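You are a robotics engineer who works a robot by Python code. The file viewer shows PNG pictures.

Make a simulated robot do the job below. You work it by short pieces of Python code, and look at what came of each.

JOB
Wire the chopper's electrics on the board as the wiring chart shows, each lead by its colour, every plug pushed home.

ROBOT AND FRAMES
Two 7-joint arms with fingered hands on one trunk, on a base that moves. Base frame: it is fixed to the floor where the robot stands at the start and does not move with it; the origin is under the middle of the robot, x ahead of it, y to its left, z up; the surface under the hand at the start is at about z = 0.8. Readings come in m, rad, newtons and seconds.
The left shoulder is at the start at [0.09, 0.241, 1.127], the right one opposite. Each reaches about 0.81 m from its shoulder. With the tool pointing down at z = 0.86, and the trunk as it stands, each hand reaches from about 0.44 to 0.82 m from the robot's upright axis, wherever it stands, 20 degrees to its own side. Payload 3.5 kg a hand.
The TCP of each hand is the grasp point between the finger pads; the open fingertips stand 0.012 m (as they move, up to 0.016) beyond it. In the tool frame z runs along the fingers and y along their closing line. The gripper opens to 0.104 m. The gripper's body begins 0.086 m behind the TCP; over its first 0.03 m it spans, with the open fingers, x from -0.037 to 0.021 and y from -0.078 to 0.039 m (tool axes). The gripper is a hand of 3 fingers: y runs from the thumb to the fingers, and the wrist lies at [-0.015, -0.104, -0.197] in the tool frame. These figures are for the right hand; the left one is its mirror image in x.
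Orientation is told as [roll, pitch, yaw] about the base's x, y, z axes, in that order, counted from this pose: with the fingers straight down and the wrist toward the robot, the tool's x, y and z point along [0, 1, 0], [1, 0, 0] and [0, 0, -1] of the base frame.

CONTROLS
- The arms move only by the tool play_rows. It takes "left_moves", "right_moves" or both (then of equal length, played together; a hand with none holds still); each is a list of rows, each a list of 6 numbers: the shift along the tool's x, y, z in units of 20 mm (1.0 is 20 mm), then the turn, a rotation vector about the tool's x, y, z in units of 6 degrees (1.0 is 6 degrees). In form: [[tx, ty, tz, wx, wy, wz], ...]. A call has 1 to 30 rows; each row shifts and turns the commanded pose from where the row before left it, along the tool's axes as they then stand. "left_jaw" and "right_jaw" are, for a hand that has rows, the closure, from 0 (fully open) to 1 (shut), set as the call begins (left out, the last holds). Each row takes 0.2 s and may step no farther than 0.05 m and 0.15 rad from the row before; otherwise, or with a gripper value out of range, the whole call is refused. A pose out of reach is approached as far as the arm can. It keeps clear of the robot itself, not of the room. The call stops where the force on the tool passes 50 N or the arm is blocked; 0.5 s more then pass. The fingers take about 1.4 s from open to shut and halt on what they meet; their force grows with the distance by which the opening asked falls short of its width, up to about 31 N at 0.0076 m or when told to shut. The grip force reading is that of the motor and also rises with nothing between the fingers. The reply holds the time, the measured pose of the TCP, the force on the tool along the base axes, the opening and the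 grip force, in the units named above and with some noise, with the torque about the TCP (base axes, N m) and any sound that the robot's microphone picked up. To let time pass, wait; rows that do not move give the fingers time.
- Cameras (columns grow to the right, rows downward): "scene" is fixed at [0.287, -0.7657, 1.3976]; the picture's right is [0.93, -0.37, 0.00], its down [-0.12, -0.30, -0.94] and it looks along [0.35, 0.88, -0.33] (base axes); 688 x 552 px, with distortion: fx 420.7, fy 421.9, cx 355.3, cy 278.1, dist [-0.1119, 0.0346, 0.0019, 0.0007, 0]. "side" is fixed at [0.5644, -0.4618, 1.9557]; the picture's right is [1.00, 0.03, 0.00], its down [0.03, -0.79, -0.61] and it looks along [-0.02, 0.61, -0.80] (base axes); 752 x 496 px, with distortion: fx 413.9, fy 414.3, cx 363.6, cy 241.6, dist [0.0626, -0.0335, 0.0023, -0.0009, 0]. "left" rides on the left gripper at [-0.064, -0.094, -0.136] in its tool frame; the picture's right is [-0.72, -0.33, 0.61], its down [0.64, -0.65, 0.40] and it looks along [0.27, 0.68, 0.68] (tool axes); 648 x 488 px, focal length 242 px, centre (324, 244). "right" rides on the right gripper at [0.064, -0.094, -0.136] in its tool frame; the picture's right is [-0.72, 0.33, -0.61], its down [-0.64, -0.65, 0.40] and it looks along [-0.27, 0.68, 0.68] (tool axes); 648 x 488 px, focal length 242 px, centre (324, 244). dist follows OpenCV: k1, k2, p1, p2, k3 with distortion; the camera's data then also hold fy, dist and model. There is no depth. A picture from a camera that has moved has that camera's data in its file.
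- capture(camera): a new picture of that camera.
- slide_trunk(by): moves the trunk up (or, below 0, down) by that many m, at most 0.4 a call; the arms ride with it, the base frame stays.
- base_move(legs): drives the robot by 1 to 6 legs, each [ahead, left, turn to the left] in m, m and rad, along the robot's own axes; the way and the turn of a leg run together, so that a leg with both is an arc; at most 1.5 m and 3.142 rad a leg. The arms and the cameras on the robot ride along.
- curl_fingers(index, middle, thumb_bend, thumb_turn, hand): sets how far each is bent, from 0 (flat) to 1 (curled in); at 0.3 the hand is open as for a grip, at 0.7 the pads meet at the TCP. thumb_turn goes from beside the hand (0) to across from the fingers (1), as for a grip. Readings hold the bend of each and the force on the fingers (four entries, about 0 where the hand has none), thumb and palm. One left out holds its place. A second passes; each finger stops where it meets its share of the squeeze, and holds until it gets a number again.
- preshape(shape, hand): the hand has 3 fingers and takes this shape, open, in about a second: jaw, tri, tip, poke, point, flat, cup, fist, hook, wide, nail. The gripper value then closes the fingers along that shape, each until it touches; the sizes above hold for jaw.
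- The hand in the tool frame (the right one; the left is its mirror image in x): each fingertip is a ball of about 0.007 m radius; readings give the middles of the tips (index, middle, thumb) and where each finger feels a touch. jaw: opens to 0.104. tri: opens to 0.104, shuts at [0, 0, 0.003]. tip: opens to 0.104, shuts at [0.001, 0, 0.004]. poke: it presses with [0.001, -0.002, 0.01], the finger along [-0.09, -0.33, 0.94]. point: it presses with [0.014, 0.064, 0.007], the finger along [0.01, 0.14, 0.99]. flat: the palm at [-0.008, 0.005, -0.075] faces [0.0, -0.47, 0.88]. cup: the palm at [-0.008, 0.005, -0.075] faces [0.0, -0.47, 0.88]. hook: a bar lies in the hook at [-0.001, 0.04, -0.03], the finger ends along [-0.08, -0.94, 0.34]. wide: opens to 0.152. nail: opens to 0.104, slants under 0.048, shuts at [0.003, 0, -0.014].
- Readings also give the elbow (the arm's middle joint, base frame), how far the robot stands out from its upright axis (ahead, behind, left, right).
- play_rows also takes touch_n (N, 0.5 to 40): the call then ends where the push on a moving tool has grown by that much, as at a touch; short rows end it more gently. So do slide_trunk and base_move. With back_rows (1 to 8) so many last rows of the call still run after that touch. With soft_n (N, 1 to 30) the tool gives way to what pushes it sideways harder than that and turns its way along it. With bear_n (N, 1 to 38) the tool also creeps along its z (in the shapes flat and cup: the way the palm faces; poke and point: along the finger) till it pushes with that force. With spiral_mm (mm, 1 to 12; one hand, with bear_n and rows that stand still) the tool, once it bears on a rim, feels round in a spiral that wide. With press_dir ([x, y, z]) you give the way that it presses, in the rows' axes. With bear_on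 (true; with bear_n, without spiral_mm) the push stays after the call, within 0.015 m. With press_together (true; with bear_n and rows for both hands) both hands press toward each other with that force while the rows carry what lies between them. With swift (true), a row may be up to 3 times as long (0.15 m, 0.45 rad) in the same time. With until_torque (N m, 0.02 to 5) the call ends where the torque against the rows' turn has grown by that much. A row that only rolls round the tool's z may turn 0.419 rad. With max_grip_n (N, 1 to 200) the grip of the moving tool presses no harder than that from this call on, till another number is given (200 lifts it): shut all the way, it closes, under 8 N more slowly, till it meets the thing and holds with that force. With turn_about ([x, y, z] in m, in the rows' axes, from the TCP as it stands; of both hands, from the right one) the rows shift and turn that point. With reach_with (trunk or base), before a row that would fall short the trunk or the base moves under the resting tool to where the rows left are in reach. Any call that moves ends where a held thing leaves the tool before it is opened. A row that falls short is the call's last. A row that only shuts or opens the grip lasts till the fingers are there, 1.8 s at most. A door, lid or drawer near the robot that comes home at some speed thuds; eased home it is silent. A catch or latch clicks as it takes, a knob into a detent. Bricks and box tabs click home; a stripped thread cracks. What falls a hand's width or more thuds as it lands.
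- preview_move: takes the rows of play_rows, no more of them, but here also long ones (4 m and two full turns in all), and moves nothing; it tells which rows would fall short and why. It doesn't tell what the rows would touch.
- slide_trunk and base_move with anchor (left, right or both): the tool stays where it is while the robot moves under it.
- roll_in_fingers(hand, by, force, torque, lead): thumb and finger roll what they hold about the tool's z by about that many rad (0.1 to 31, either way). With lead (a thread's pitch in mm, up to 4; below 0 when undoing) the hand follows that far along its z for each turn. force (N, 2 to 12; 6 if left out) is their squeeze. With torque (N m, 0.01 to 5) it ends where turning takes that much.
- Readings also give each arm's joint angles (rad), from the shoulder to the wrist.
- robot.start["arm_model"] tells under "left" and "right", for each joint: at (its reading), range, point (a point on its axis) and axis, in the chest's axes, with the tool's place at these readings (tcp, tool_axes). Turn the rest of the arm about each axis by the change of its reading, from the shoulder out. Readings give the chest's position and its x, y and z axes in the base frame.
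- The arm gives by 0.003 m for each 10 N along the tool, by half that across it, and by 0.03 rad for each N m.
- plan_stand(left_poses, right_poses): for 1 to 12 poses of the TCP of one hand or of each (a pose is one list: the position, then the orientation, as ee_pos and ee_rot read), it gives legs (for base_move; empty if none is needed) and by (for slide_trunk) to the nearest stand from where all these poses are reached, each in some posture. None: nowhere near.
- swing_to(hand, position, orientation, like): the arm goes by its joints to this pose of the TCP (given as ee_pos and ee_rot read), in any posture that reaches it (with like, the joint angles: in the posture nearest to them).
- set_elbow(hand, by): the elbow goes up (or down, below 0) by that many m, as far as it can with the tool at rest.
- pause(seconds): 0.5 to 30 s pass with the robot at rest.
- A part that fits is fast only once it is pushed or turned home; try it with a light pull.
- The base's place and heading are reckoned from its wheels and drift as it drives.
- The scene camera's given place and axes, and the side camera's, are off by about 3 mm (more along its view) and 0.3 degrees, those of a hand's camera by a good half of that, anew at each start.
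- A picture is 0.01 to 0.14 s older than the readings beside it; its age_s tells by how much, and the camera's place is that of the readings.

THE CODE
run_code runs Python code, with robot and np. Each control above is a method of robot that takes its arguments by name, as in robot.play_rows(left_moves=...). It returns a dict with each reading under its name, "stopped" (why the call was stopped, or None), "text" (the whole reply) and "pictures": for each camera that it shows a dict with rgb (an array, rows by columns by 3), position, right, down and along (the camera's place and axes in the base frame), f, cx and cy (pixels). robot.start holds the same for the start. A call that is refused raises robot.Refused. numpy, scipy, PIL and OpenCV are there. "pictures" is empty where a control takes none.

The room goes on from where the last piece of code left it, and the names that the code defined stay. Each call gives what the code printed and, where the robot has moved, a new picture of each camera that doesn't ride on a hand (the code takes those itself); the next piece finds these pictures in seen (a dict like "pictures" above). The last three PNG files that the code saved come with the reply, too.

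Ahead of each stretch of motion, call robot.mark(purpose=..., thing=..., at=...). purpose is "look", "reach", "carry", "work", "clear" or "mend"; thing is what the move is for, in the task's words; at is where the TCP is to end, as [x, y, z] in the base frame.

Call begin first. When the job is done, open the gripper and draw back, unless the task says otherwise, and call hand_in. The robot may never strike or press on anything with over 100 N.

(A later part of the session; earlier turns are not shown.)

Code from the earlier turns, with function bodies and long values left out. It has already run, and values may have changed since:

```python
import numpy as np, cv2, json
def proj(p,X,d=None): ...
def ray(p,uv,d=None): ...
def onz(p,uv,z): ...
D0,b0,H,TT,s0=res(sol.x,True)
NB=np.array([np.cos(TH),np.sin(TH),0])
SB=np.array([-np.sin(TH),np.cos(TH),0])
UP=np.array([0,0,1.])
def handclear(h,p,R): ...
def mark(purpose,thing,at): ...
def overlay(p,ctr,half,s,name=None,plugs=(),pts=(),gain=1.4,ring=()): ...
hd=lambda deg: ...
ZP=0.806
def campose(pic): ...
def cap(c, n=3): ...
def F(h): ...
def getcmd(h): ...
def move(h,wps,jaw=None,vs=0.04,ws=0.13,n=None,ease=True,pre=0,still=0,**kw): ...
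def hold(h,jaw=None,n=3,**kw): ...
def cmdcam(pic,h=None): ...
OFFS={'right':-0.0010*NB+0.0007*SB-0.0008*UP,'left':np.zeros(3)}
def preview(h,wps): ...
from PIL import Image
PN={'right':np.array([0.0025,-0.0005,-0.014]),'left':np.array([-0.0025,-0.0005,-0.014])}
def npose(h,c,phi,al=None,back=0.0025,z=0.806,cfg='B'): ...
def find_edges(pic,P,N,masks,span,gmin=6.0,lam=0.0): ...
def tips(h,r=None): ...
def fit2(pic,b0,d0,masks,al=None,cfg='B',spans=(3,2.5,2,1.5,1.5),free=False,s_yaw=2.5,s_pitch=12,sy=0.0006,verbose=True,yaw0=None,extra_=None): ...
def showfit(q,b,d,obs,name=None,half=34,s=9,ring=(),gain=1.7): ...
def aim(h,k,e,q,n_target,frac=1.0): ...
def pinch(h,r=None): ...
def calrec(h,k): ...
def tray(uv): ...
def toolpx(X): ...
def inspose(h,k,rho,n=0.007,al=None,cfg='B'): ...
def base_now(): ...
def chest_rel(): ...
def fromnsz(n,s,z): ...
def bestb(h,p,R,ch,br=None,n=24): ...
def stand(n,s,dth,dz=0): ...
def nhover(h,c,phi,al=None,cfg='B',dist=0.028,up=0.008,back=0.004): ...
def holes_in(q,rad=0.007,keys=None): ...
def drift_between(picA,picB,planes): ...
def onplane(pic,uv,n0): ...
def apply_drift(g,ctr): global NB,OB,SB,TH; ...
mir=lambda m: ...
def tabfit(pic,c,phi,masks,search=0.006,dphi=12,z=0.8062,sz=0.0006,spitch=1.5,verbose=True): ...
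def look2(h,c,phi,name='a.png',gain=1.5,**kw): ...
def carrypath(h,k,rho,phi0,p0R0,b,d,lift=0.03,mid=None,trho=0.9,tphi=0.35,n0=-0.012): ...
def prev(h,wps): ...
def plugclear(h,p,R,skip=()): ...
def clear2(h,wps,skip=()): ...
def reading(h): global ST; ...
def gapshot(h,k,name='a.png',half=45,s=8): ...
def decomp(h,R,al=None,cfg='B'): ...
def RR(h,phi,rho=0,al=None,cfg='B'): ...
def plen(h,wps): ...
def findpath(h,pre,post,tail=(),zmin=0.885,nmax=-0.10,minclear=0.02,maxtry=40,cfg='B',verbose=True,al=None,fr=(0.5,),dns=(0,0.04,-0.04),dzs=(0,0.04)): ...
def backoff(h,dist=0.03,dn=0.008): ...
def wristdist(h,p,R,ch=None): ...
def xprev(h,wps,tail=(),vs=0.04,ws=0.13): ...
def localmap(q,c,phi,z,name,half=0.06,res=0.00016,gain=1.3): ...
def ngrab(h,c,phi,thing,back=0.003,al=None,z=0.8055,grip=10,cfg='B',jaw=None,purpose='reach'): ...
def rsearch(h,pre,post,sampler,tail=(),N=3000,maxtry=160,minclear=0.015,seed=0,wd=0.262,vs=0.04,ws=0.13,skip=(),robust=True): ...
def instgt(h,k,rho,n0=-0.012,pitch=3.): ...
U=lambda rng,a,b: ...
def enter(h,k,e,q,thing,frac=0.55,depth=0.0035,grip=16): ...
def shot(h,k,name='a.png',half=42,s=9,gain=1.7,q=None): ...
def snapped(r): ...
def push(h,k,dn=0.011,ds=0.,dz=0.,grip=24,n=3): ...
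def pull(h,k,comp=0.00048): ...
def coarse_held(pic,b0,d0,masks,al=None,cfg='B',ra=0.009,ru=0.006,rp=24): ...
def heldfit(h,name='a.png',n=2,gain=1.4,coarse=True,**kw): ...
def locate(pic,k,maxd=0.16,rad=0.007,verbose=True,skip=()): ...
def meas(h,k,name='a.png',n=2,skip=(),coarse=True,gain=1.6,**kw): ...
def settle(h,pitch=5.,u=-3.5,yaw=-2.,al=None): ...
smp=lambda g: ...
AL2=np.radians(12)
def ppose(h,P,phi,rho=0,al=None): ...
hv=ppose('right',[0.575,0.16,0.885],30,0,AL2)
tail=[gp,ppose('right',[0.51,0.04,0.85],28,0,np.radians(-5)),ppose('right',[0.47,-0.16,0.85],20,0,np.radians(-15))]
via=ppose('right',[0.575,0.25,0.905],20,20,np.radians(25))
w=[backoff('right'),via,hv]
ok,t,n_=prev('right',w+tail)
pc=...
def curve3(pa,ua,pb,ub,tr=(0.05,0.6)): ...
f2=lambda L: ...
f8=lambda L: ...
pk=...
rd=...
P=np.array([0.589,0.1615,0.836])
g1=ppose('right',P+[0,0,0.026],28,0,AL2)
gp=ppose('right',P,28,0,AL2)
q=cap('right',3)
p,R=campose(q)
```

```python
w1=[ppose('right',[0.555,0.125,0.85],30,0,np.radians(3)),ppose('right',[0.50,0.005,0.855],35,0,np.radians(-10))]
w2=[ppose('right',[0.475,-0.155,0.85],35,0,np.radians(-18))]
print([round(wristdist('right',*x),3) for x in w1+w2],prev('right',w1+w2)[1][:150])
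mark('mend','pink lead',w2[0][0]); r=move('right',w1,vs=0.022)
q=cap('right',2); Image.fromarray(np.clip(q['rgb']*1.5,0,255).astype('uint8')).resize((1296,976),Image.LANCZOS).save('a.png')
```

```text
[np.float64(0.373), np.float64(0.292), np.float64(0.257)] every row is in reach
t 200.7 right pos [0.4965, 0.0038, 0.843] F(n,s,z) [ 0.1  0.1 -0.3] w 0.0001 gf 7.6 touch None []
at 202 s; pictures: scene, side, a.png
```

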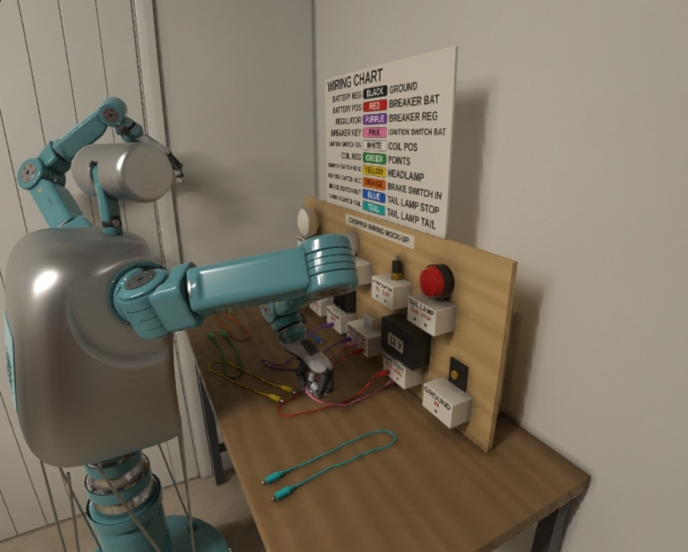

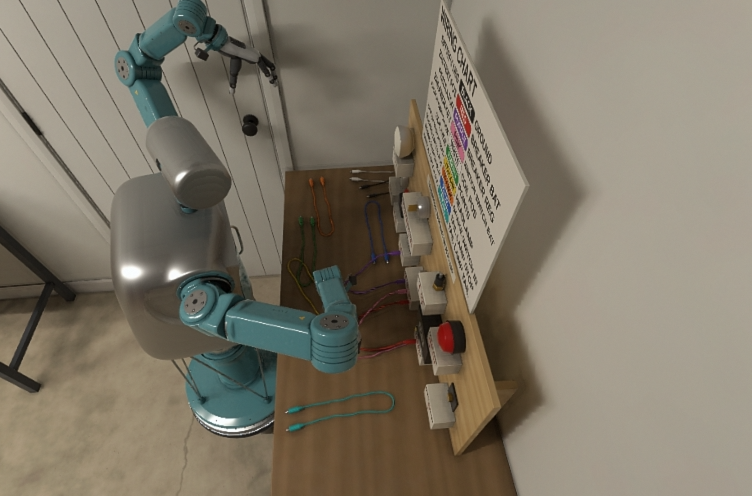

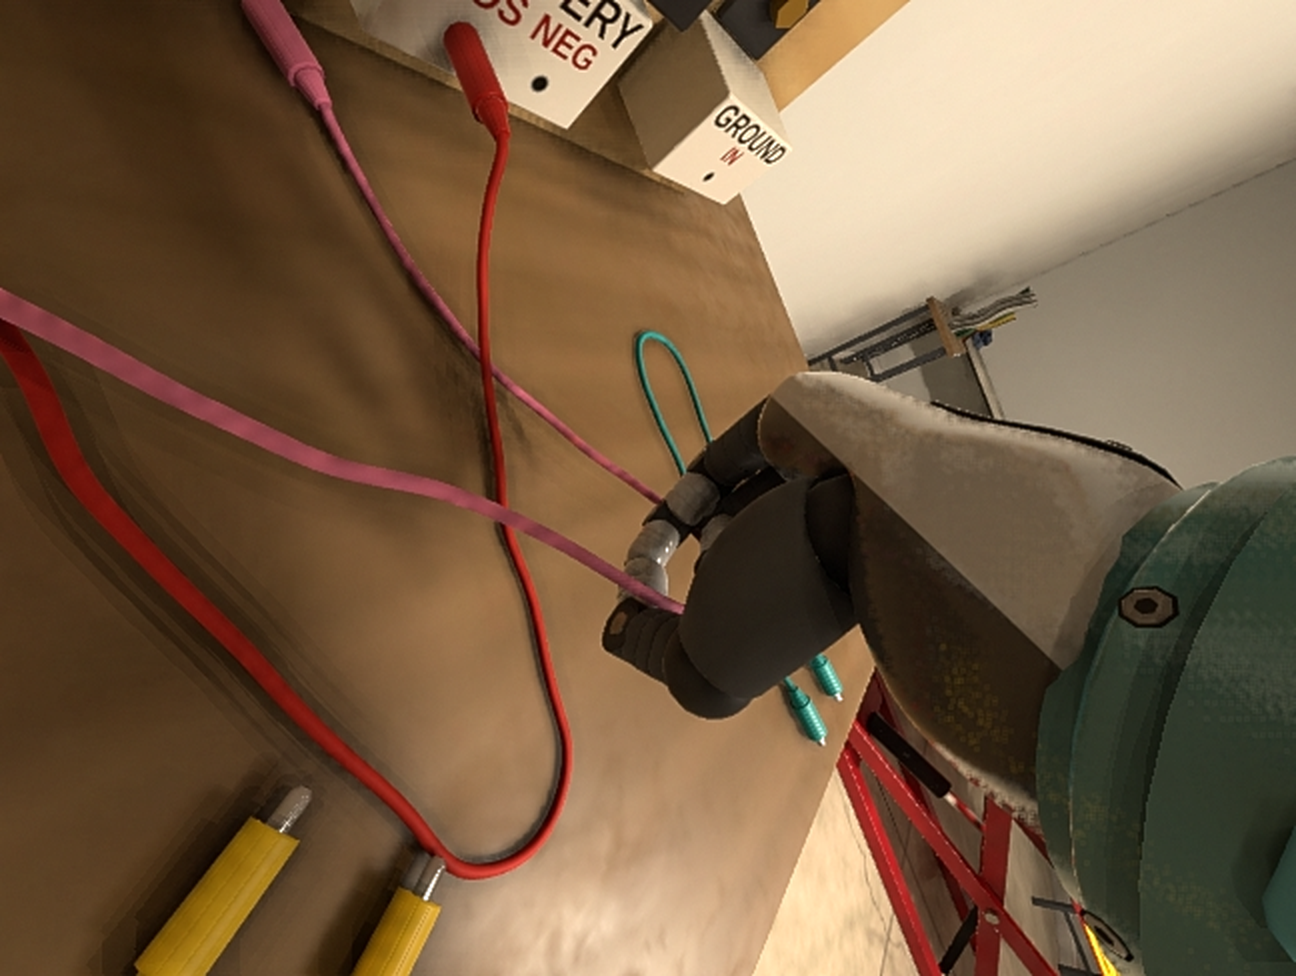

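```python
r=move('right',w2,vs=0.016,ease=False,touch_n=5)
q=cap('right',2); Image.fromarray(np.clip(q['rgb']*1.5,0,255).astype('uint8')).resize((1296,976),Image.LANCZOS).save('a.png')
```

```text
t 210.8 right pos [0.4684, -0.1585, 0.8381] F(n,s,z) [ 1.6  2.9 -0.5] w 0.0001 gf 8.0 touch None []
at 212 s; pictures: scene, side, a.png
```

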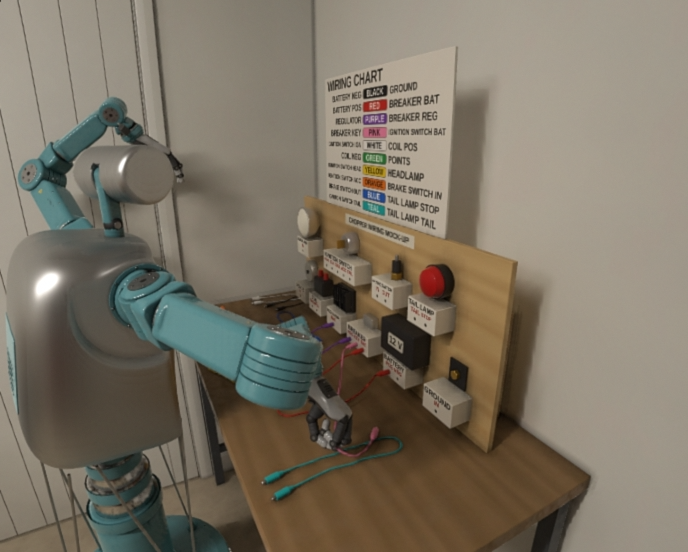

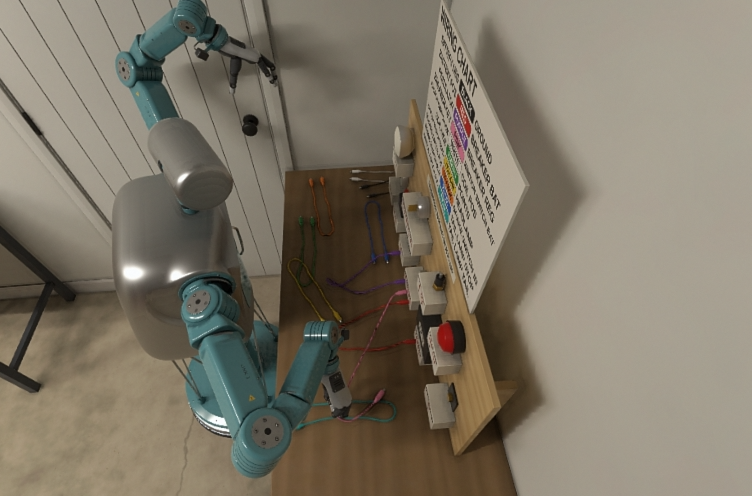

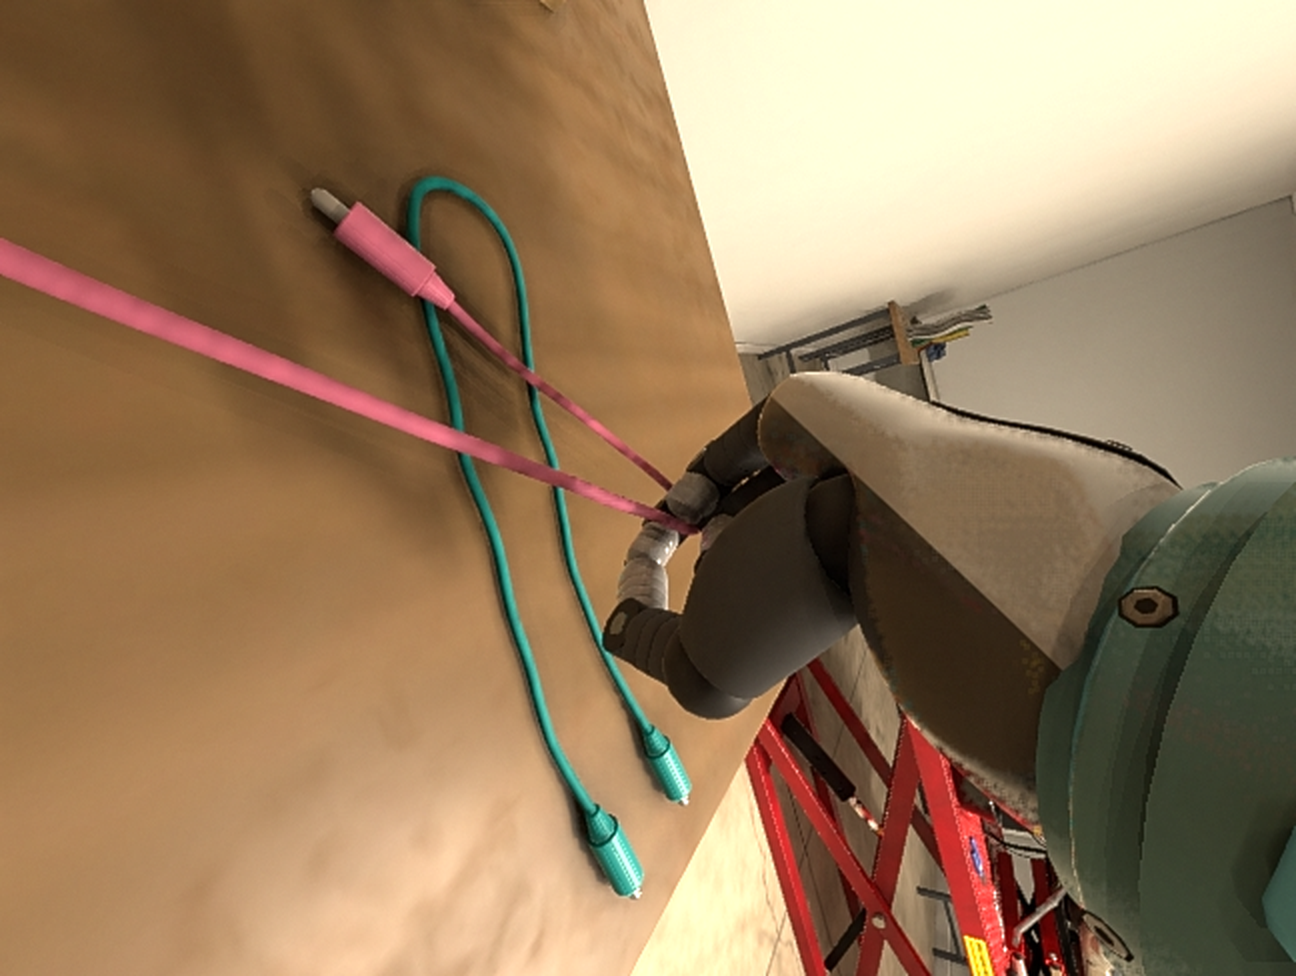

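```python
w1=[ppose('right',[0.455,-0.085,0.832],22,0,np.radians(-22))]
w2=[ppose('right',[0.475,-0.075,0.89],22,0,np.radians(-22))]
print([round(wristdist('right',*x),3) for x in w1+w2],prev('right',w1+w2)[1][:150])
mark('mend','pink lead',w2[0][0]); r=move('right',w1,vs=0.025,ease=False)
r=move('right',w2,jaw=0.4,pre=3,vs=0.02,ease=False)
q=cap('right',2); Image.fromarray(np.clip(q['rgb']*1.5,0,255).astype('uint8')).resize((1296,976),Image.LANCZOS).save('a.png')
```

```text
[np.float64(0.289), np.float64(0.291)] every row is in reach
t 215.0 right pos [0.4479, -0.0868, 0.8204] F(n,s,z) [ 0.4 -0.6  0.4] w 0.0001 gf 8.1 touch None []
t 217.5 right pos [0.4702, -0.0765, 0.8785] F(n,s,z) [ 0.7 -0.2  0.5] w 0.0629 gf 0.1 touch None []
at 218 s; pictures: scene, side, a.png
```

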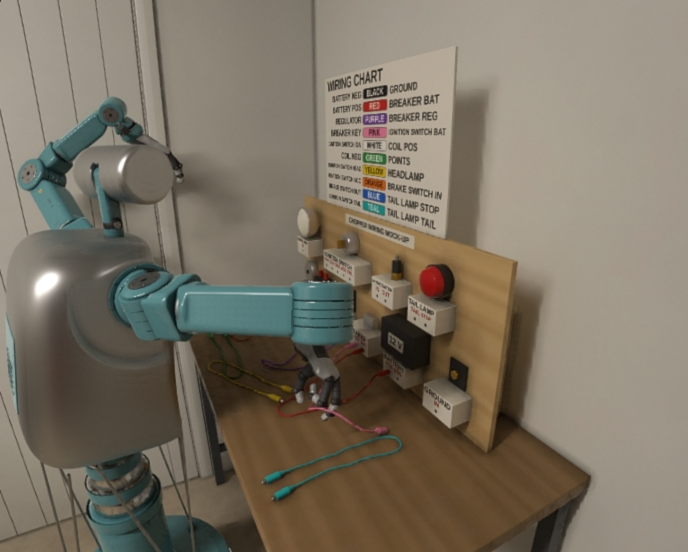

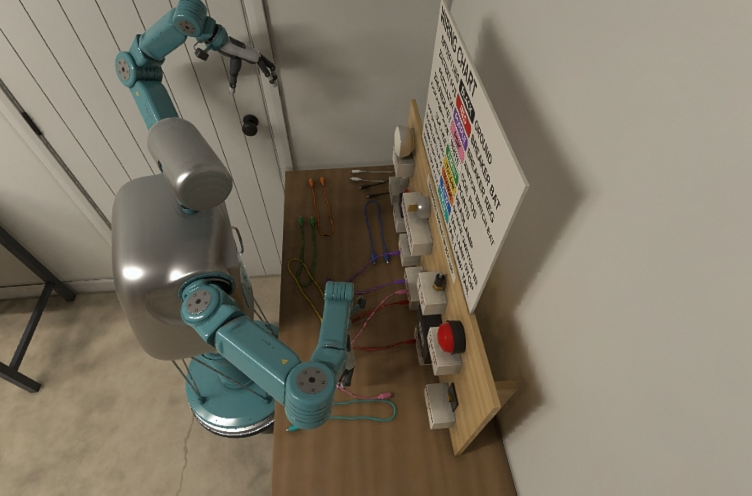

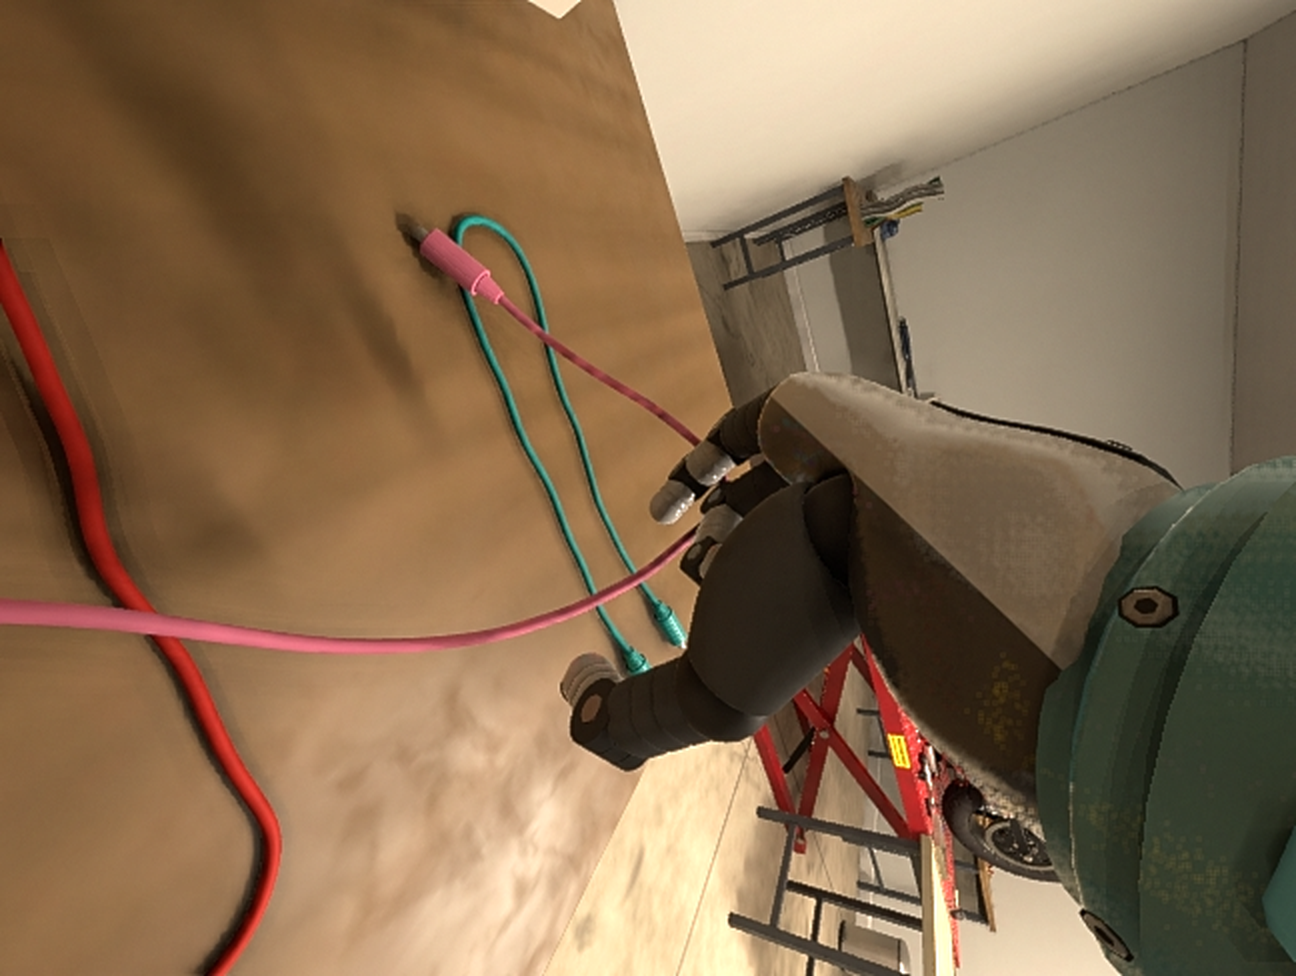

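```python
pc=cap('scene',8); u=proj(pc,np.array([0.5,-0.09,0.86]))[0].astype(int); Image.fromarray(np.clip(pc['rgb'][u[1]-50:u[1]+50,u[0]-50:u[0]+80]*1.8,0,255).astype('uint8')).resize((1170,900),Image.LANCZOS).save('b.png')
ps=cap('side',8); u=proj(ps,np.array([0.5,-0.09,0.86]))[0].astype(int); Image.fromarray(np.clip(ps['rgb'][u[1]-50:u[1]+40,u[0]-40:u[0]+60]*1.8,0,255).astype('uint8')).resize((1000,900),Image.LANCZOS).save('c.png')
print(tips('right'))
```

```text
[[-0.0003  0.0377 -0.0024]
 [-0.009  -0.0048 -0.0469]
 [ 0.0008 -0.0391 -0.0036]]
at 218 s; pictures: b.png, c.png
```

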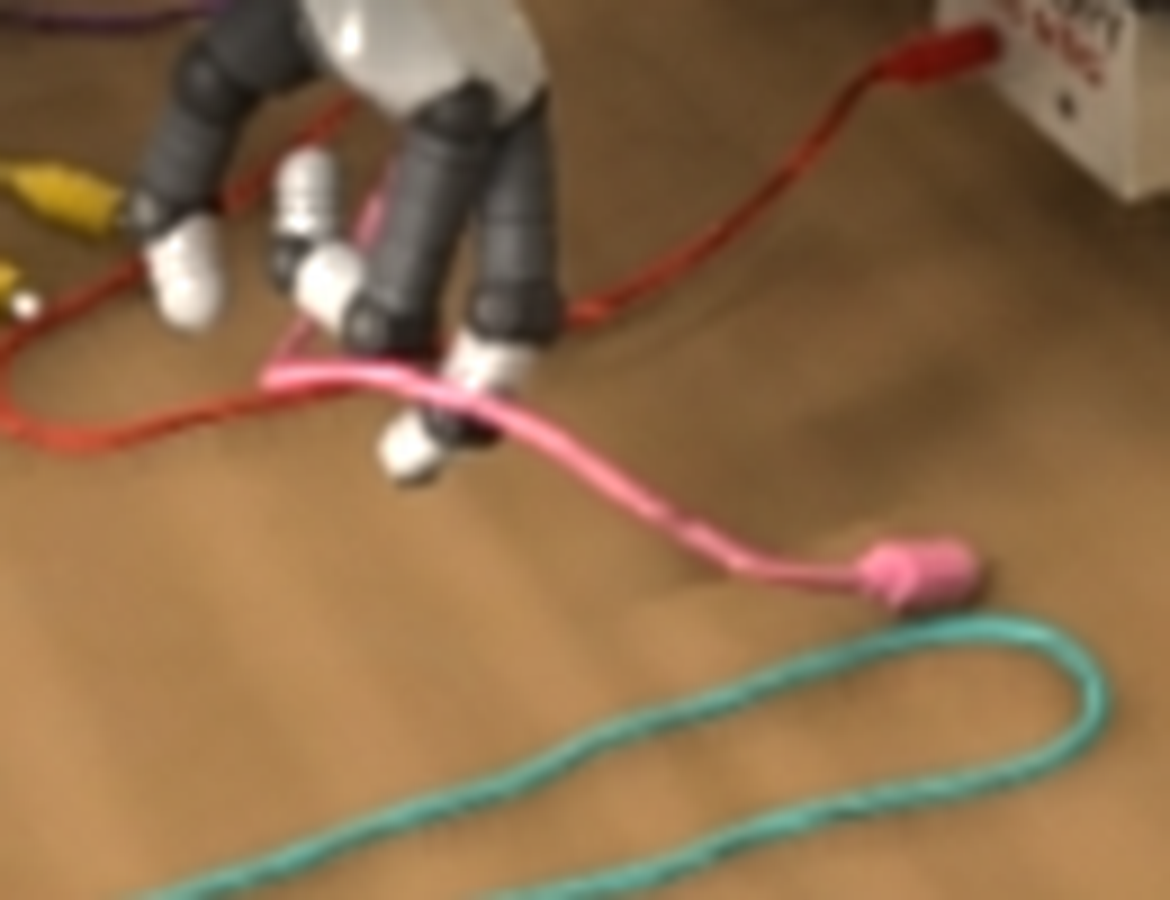

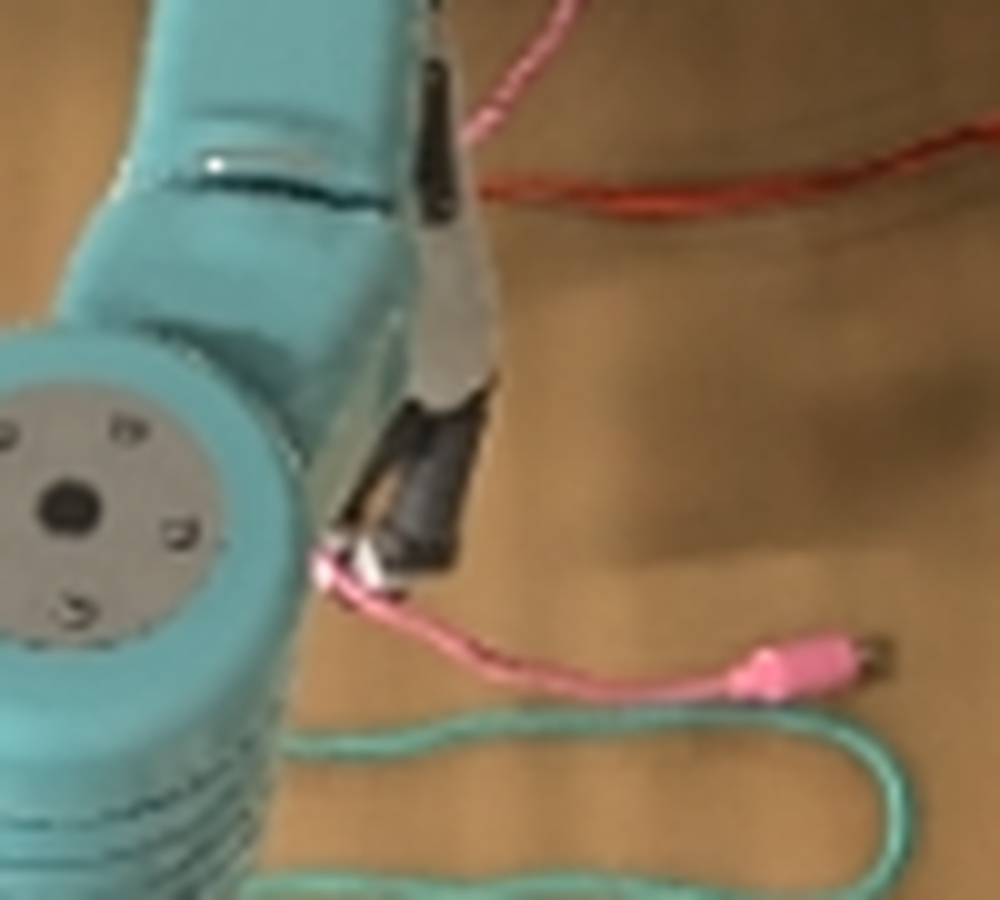

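```python
c=np.array([0.607,-0.103,ZP]); phi=12.
hv=nhover('right',c,phi,up=0.02)
w=[ppose('right',[0.525,-0.075,0.895],18,0,np.radians(8)),hv]
print([round(wristdist('right',*x),3) for x in w],clear2('right',w)); ok,t,_=prev('right',w+[npose('right',c,phi)]); print(t[:200])
if ok:
    mark('reach','pink lead plug',hv[0]); r=move('right',w,vs=0.03); print(ST['right_joint angles'])
    q=cap('right',2); Image.fromarray(np.clip(q['rgb']*1.5,0,255).astype('uint8')).resize((1296,976),Image.LANCZOS).save('a.png')
```

```text
[np.float64(0.252), np.float64(0.277)] [(84, 99), (85, 99), (87, 99), (89, 99), (90, 99), (90, 99), (87, 99), (78, 99), (64, 99), (50, 99), (43, 99)]
every row is in reach
t 219.9 right pos [0.5935, -0.1073, 0.8367] F(n,s,z) [-0.2 -0.2  1.5] w 0.0629 gf 0.1 touch None []
[1.841, 1.351, -2.262, 2.353, -2.69, 1.688, 0.019]
at 220 s; pictures: scene, side, a.png
```

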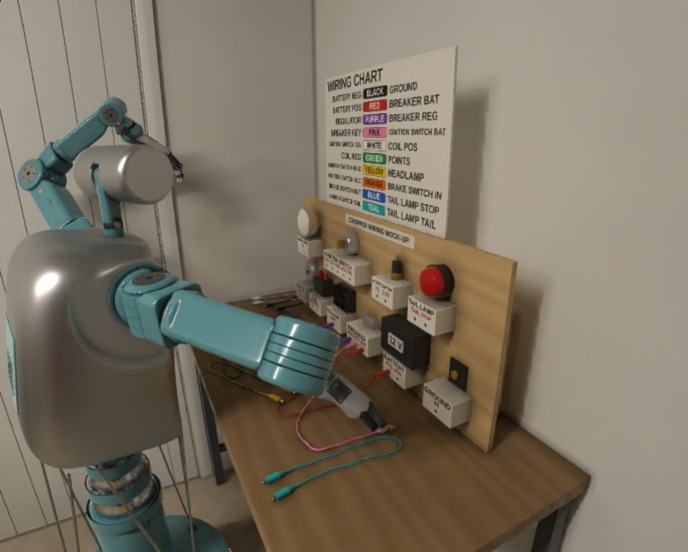

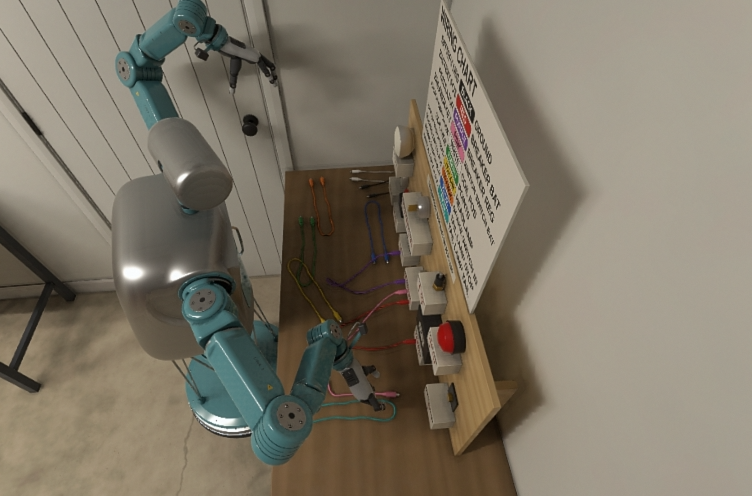

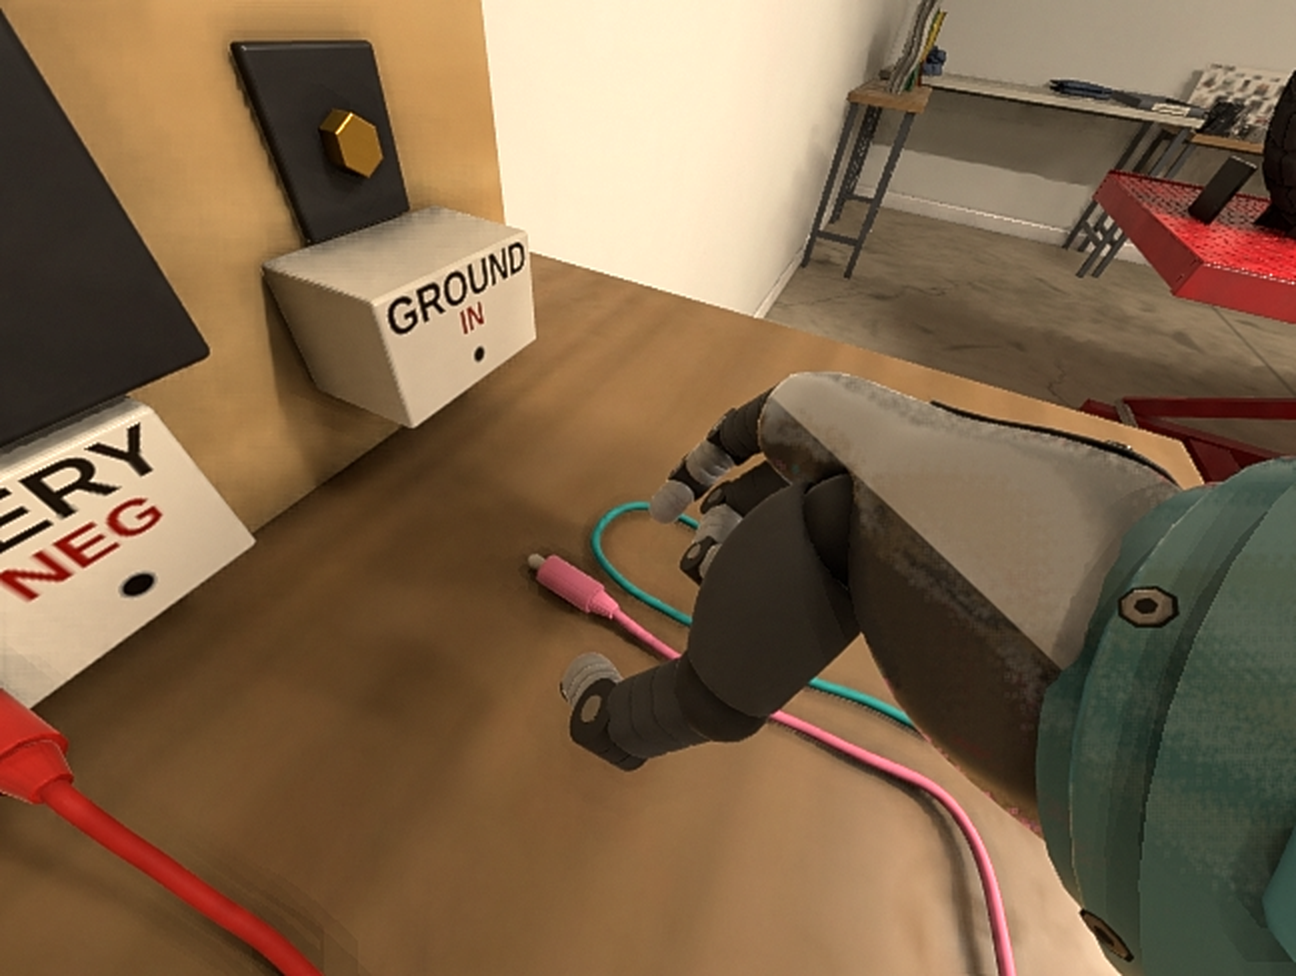

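```python
pic=cap('right',3); q=cmdcam(pic); q['position']=q['position']+np.array([0,0,OFFS['right'][2]])
A_=onz(q,(546/2,571/2),ZP); B_=onz(q,(596/2,601/2),ZP); c=(A_+B_)/2; phi=np.degrees(np.arctan2(*(A_-B_)[[1,0]])); print(c,phi)
M40=np.array([(660,522),(650,500),(770,390),(1296,400),(1296,976),(640,770),(560,690),(585,652),(690,655),(680,560)])/2
c,phi,(bb,dd),obs=tabfit(q,c,phi,[M40]); localmap(q,c,phi,0.802,'b.png')
left_=np.cross(UP,hd(phi))
r=ngrab('right',c+0.004*left_,phi,'pink lead plug',jaw=0.8,back=0.004)
b,d=heldfit('right')
```

```text
[ 0.62216646 -0.10807371  0.806     ] 0.07711199238031068
plug [ 0.6233 -0.1091  0.8062] phi -1.7 pitch 0.2 n 70 mad 0.06
t 221.6 right pos [0.6242, -0.1067, 0.7968] F(n,s,z) [-1.  -4.5  8. ] w 0.0231 gf 8.2 touch None []
   ff [0.0, 0.0, 0.0, 0.1, 0.0, 0.0] pinch z 0.8079
t 223.9 right pos [0.6244, -0.1066, 0.7965] F(n,s,z) [-1.9 -3.4  9. ] w 0.0096 gf 10.2 touch [[0.9, 5.4, -11.7], None, [3.9, -7.1, -11.5]] []
   ff [6.0, 0.0, 0.0, 0.0, 6.2, 0.0] tips [[4.3, 10.9, -14.0], [2.9, -12.3, -15.4]]
ball [23.8 -1.8  1.1] yaw -3.2 (prior -2.4) pitch 1.3 lever 25.6 u -1.8 dy 0.3 n 55 mad 0.11
at 224 s; pictures: scene, side, b.png, a.png
```

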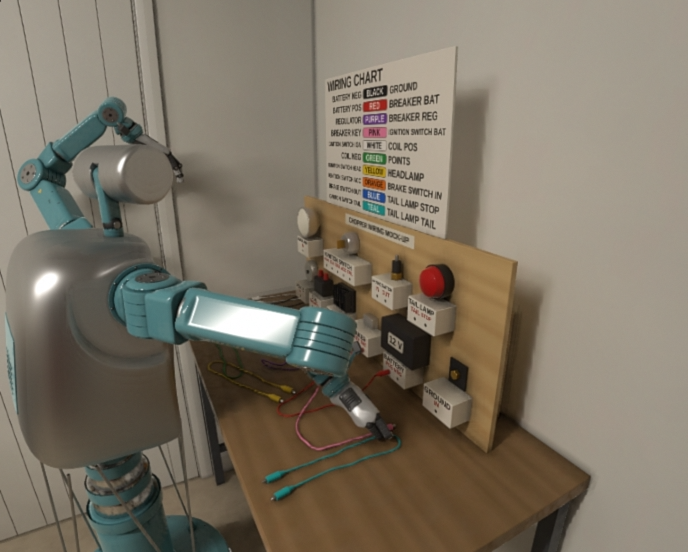

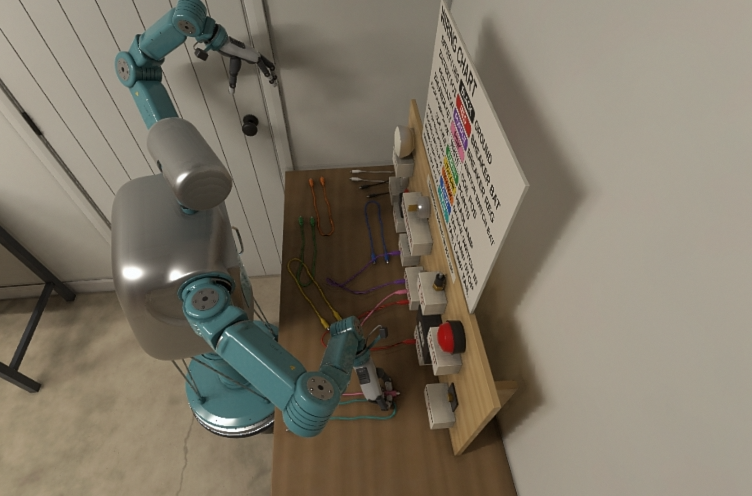

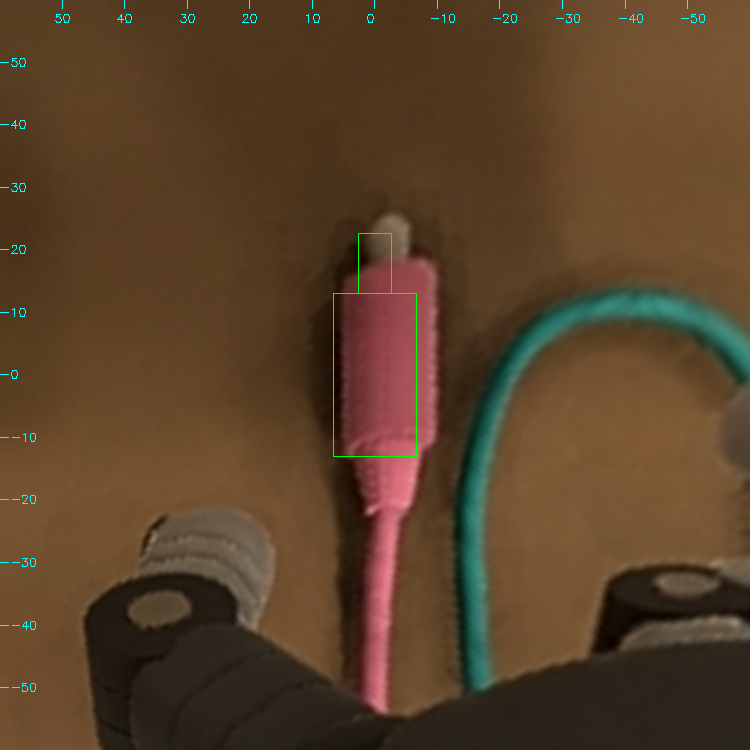

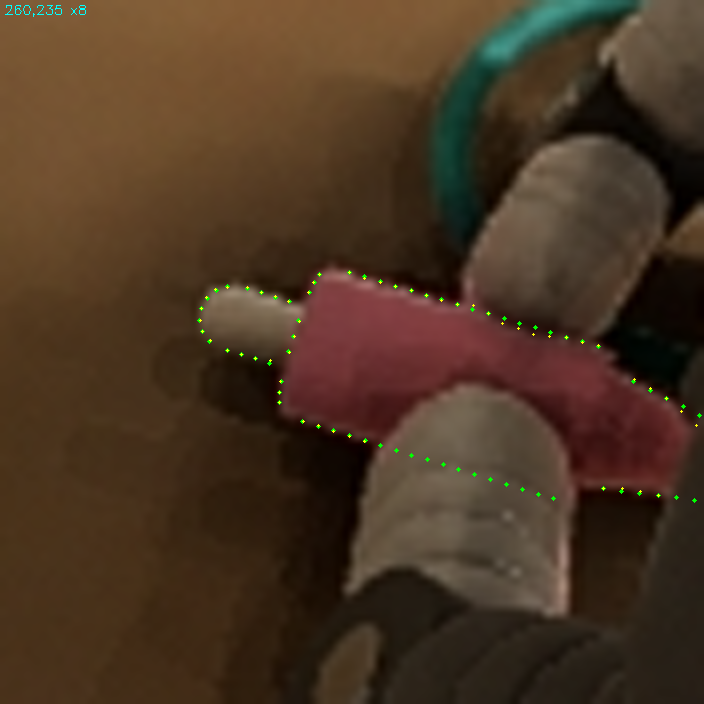

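```python
settle('right',pitch=7)
tgt=instgt('right','i_bat',45,n0=-0.014); p0,R0=getcmd('right')
smp=lambda g:[(fromnsz(U(g,-0.14,-0.08),U(g,0.02,0.16),U(g,0.92,1.0)),RR('right',U(g,-10,20),U(g,0,45)))]
w=rsearch('right',[(p0+[0,0.004,0.03],R0)],[(tgt[0]-0.025*NB-0.012*SB-0.003*UP,tgt[1]),tgt],smp,tail=[(tgt[0]+0.03*NB,tgt[1])],N=600,wd=0.25)
print(handclear('right',tgt[0]+0.024*NB,tgt[1]))
if w:
    mark('carry','pink lead plug',tgt[0]); r=move('right',w,max_grip_n=10); print(ST['right_finger forces'],ST['right_joint angles'])
    e,q,o=meas('right','i_bat')
```

```text
try 1 rows 15 [([-0.091, 0.097, 0.924], [1.0, 12.0])]
0.006101726145484803
t 227.4 right pos [0.6258, 0.2919, 1.0238] F(n,s,z) [-0.2 -0.1  0.1] w 0.0074 gf 4.8 touch [[2.4, 4.6, -10.0], None, [3.8, -6.4, -10.7]] []
[4.4, 0.1, 0.1, 0.0, 4.1, 0.1] [2.039, 0.457, -1.646, 1.67, -1.672, 1.497, 0.26]
holes {'i_head': [-0.3, -0.4], 'i_ign': [-0.1, -0.1], 'i_bat': [-0.0, -0.0], 'i_acc': [0.0, 0.2], 'i_tail': [0.4, 0.0]} true-cmd [-3.2  2.2 -1.4]
ball [23.7 -2.1  2.8] yaw -3.3 (prior -2.4) pitch 2.8 lever 26.2 u -3.7 dy 0.3 n 56 mad 0.29 
ball-hole [-14.8   1.8  -2.3] axis s,z deg [ 3.9 -2.2]
at 228 s; pictures: scene, side, a.png
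```

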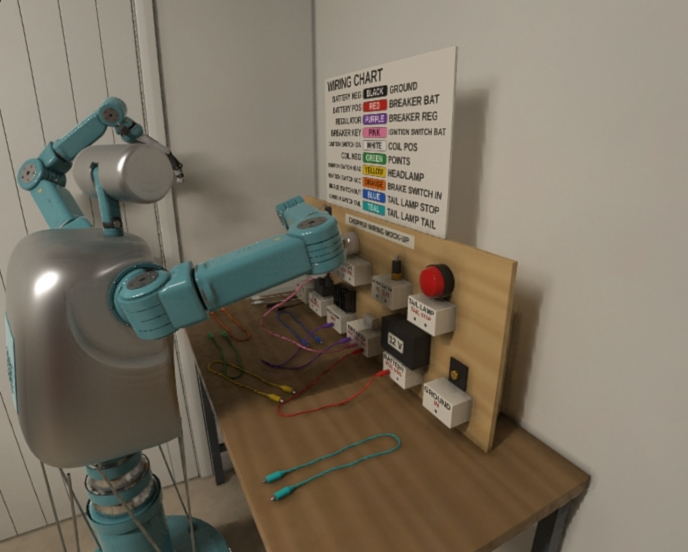

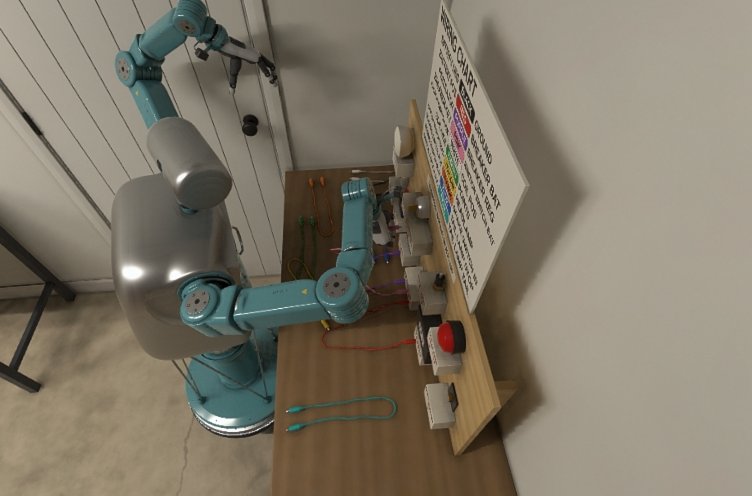

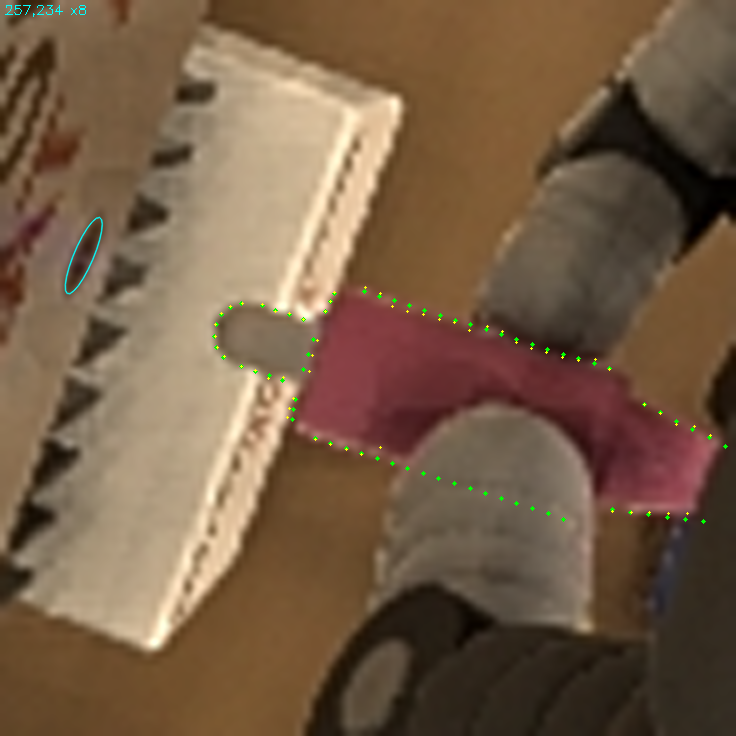

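```python
def insert(h,k,e,q,thing,frac=0.8):
    r=enter(h,k,e,q,thing,frac=frac,grip=14,depth=0.003)
    if r is None: return False
    f=F(h); im=[shot(h,k,None,half=40,s=7)]; ok=False
    if -8.5<f[0]<0.8 and np.hypot(f[1],f[2])<2.5:
        dn=0.0145+0.0005*(f[0]+2.5)
        ok=push(h,k,dn,0,0.0003,grip=30,n=4)
        if ok: ok=pull(h,k); print('held',ok)
        im.append(shot(h,k,None,half=40,s=7))
    Image.fromarray(np.hstack(im)).save('a.png'); return ok
insert('right','i_bat',e,q,'pink lead plug')
```

```text
clear 6.7 99.0 every row is in reach
t 229.5 right pos [0.6438, 0.2952, 1.0276] F(n,s,z) [-3.9  0.5  0. ] w 0.0067 gf 11.5 touch [[0.8, 5.2, -10.2], None, [2.0, -4.6, -11.3]] []
   ff [7.1, 0.0, 0.0, 0.0, 6.3, 0.0]
t 230.7 right pos [0.6513, 0.2981, 1.0276] F(n,s,z) [-14.8  -2.3  -0.7] w 0.0063 gf 30.2 touch [[2.9, 6.2, -9.0], None, [3.4, -6.0, -9.7]] ['heard: snap']
{'h': 'right', 'k': 'i_bat', 'cmd': array([-7. , -5.2,  3.8]), 'meas': array([-15.3,  -4.1,   2.7]), 'F': array([-14.8,  -2.3,  -0.7])}
t 231.6 right pos [0.6498, 0.2981, 1.0279] F(n,s,z) [-0.9 -0.5 -1.7] w 0.0064 gf 5.5 touch [[3.1, 6.0, -9.0], None, [1.9, -6.1, -11.4]] []
{'h': 'right', 'k': 'i_bat', 'cmd': array([-15.9,  -4.7,   3.4]), 'meas': array([-15.9,  -2.9,   2.2]), 'F': array([-0.9, -0.5, -1.7])}
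held False
at 232 s; pictures: scene, side, a.png
```

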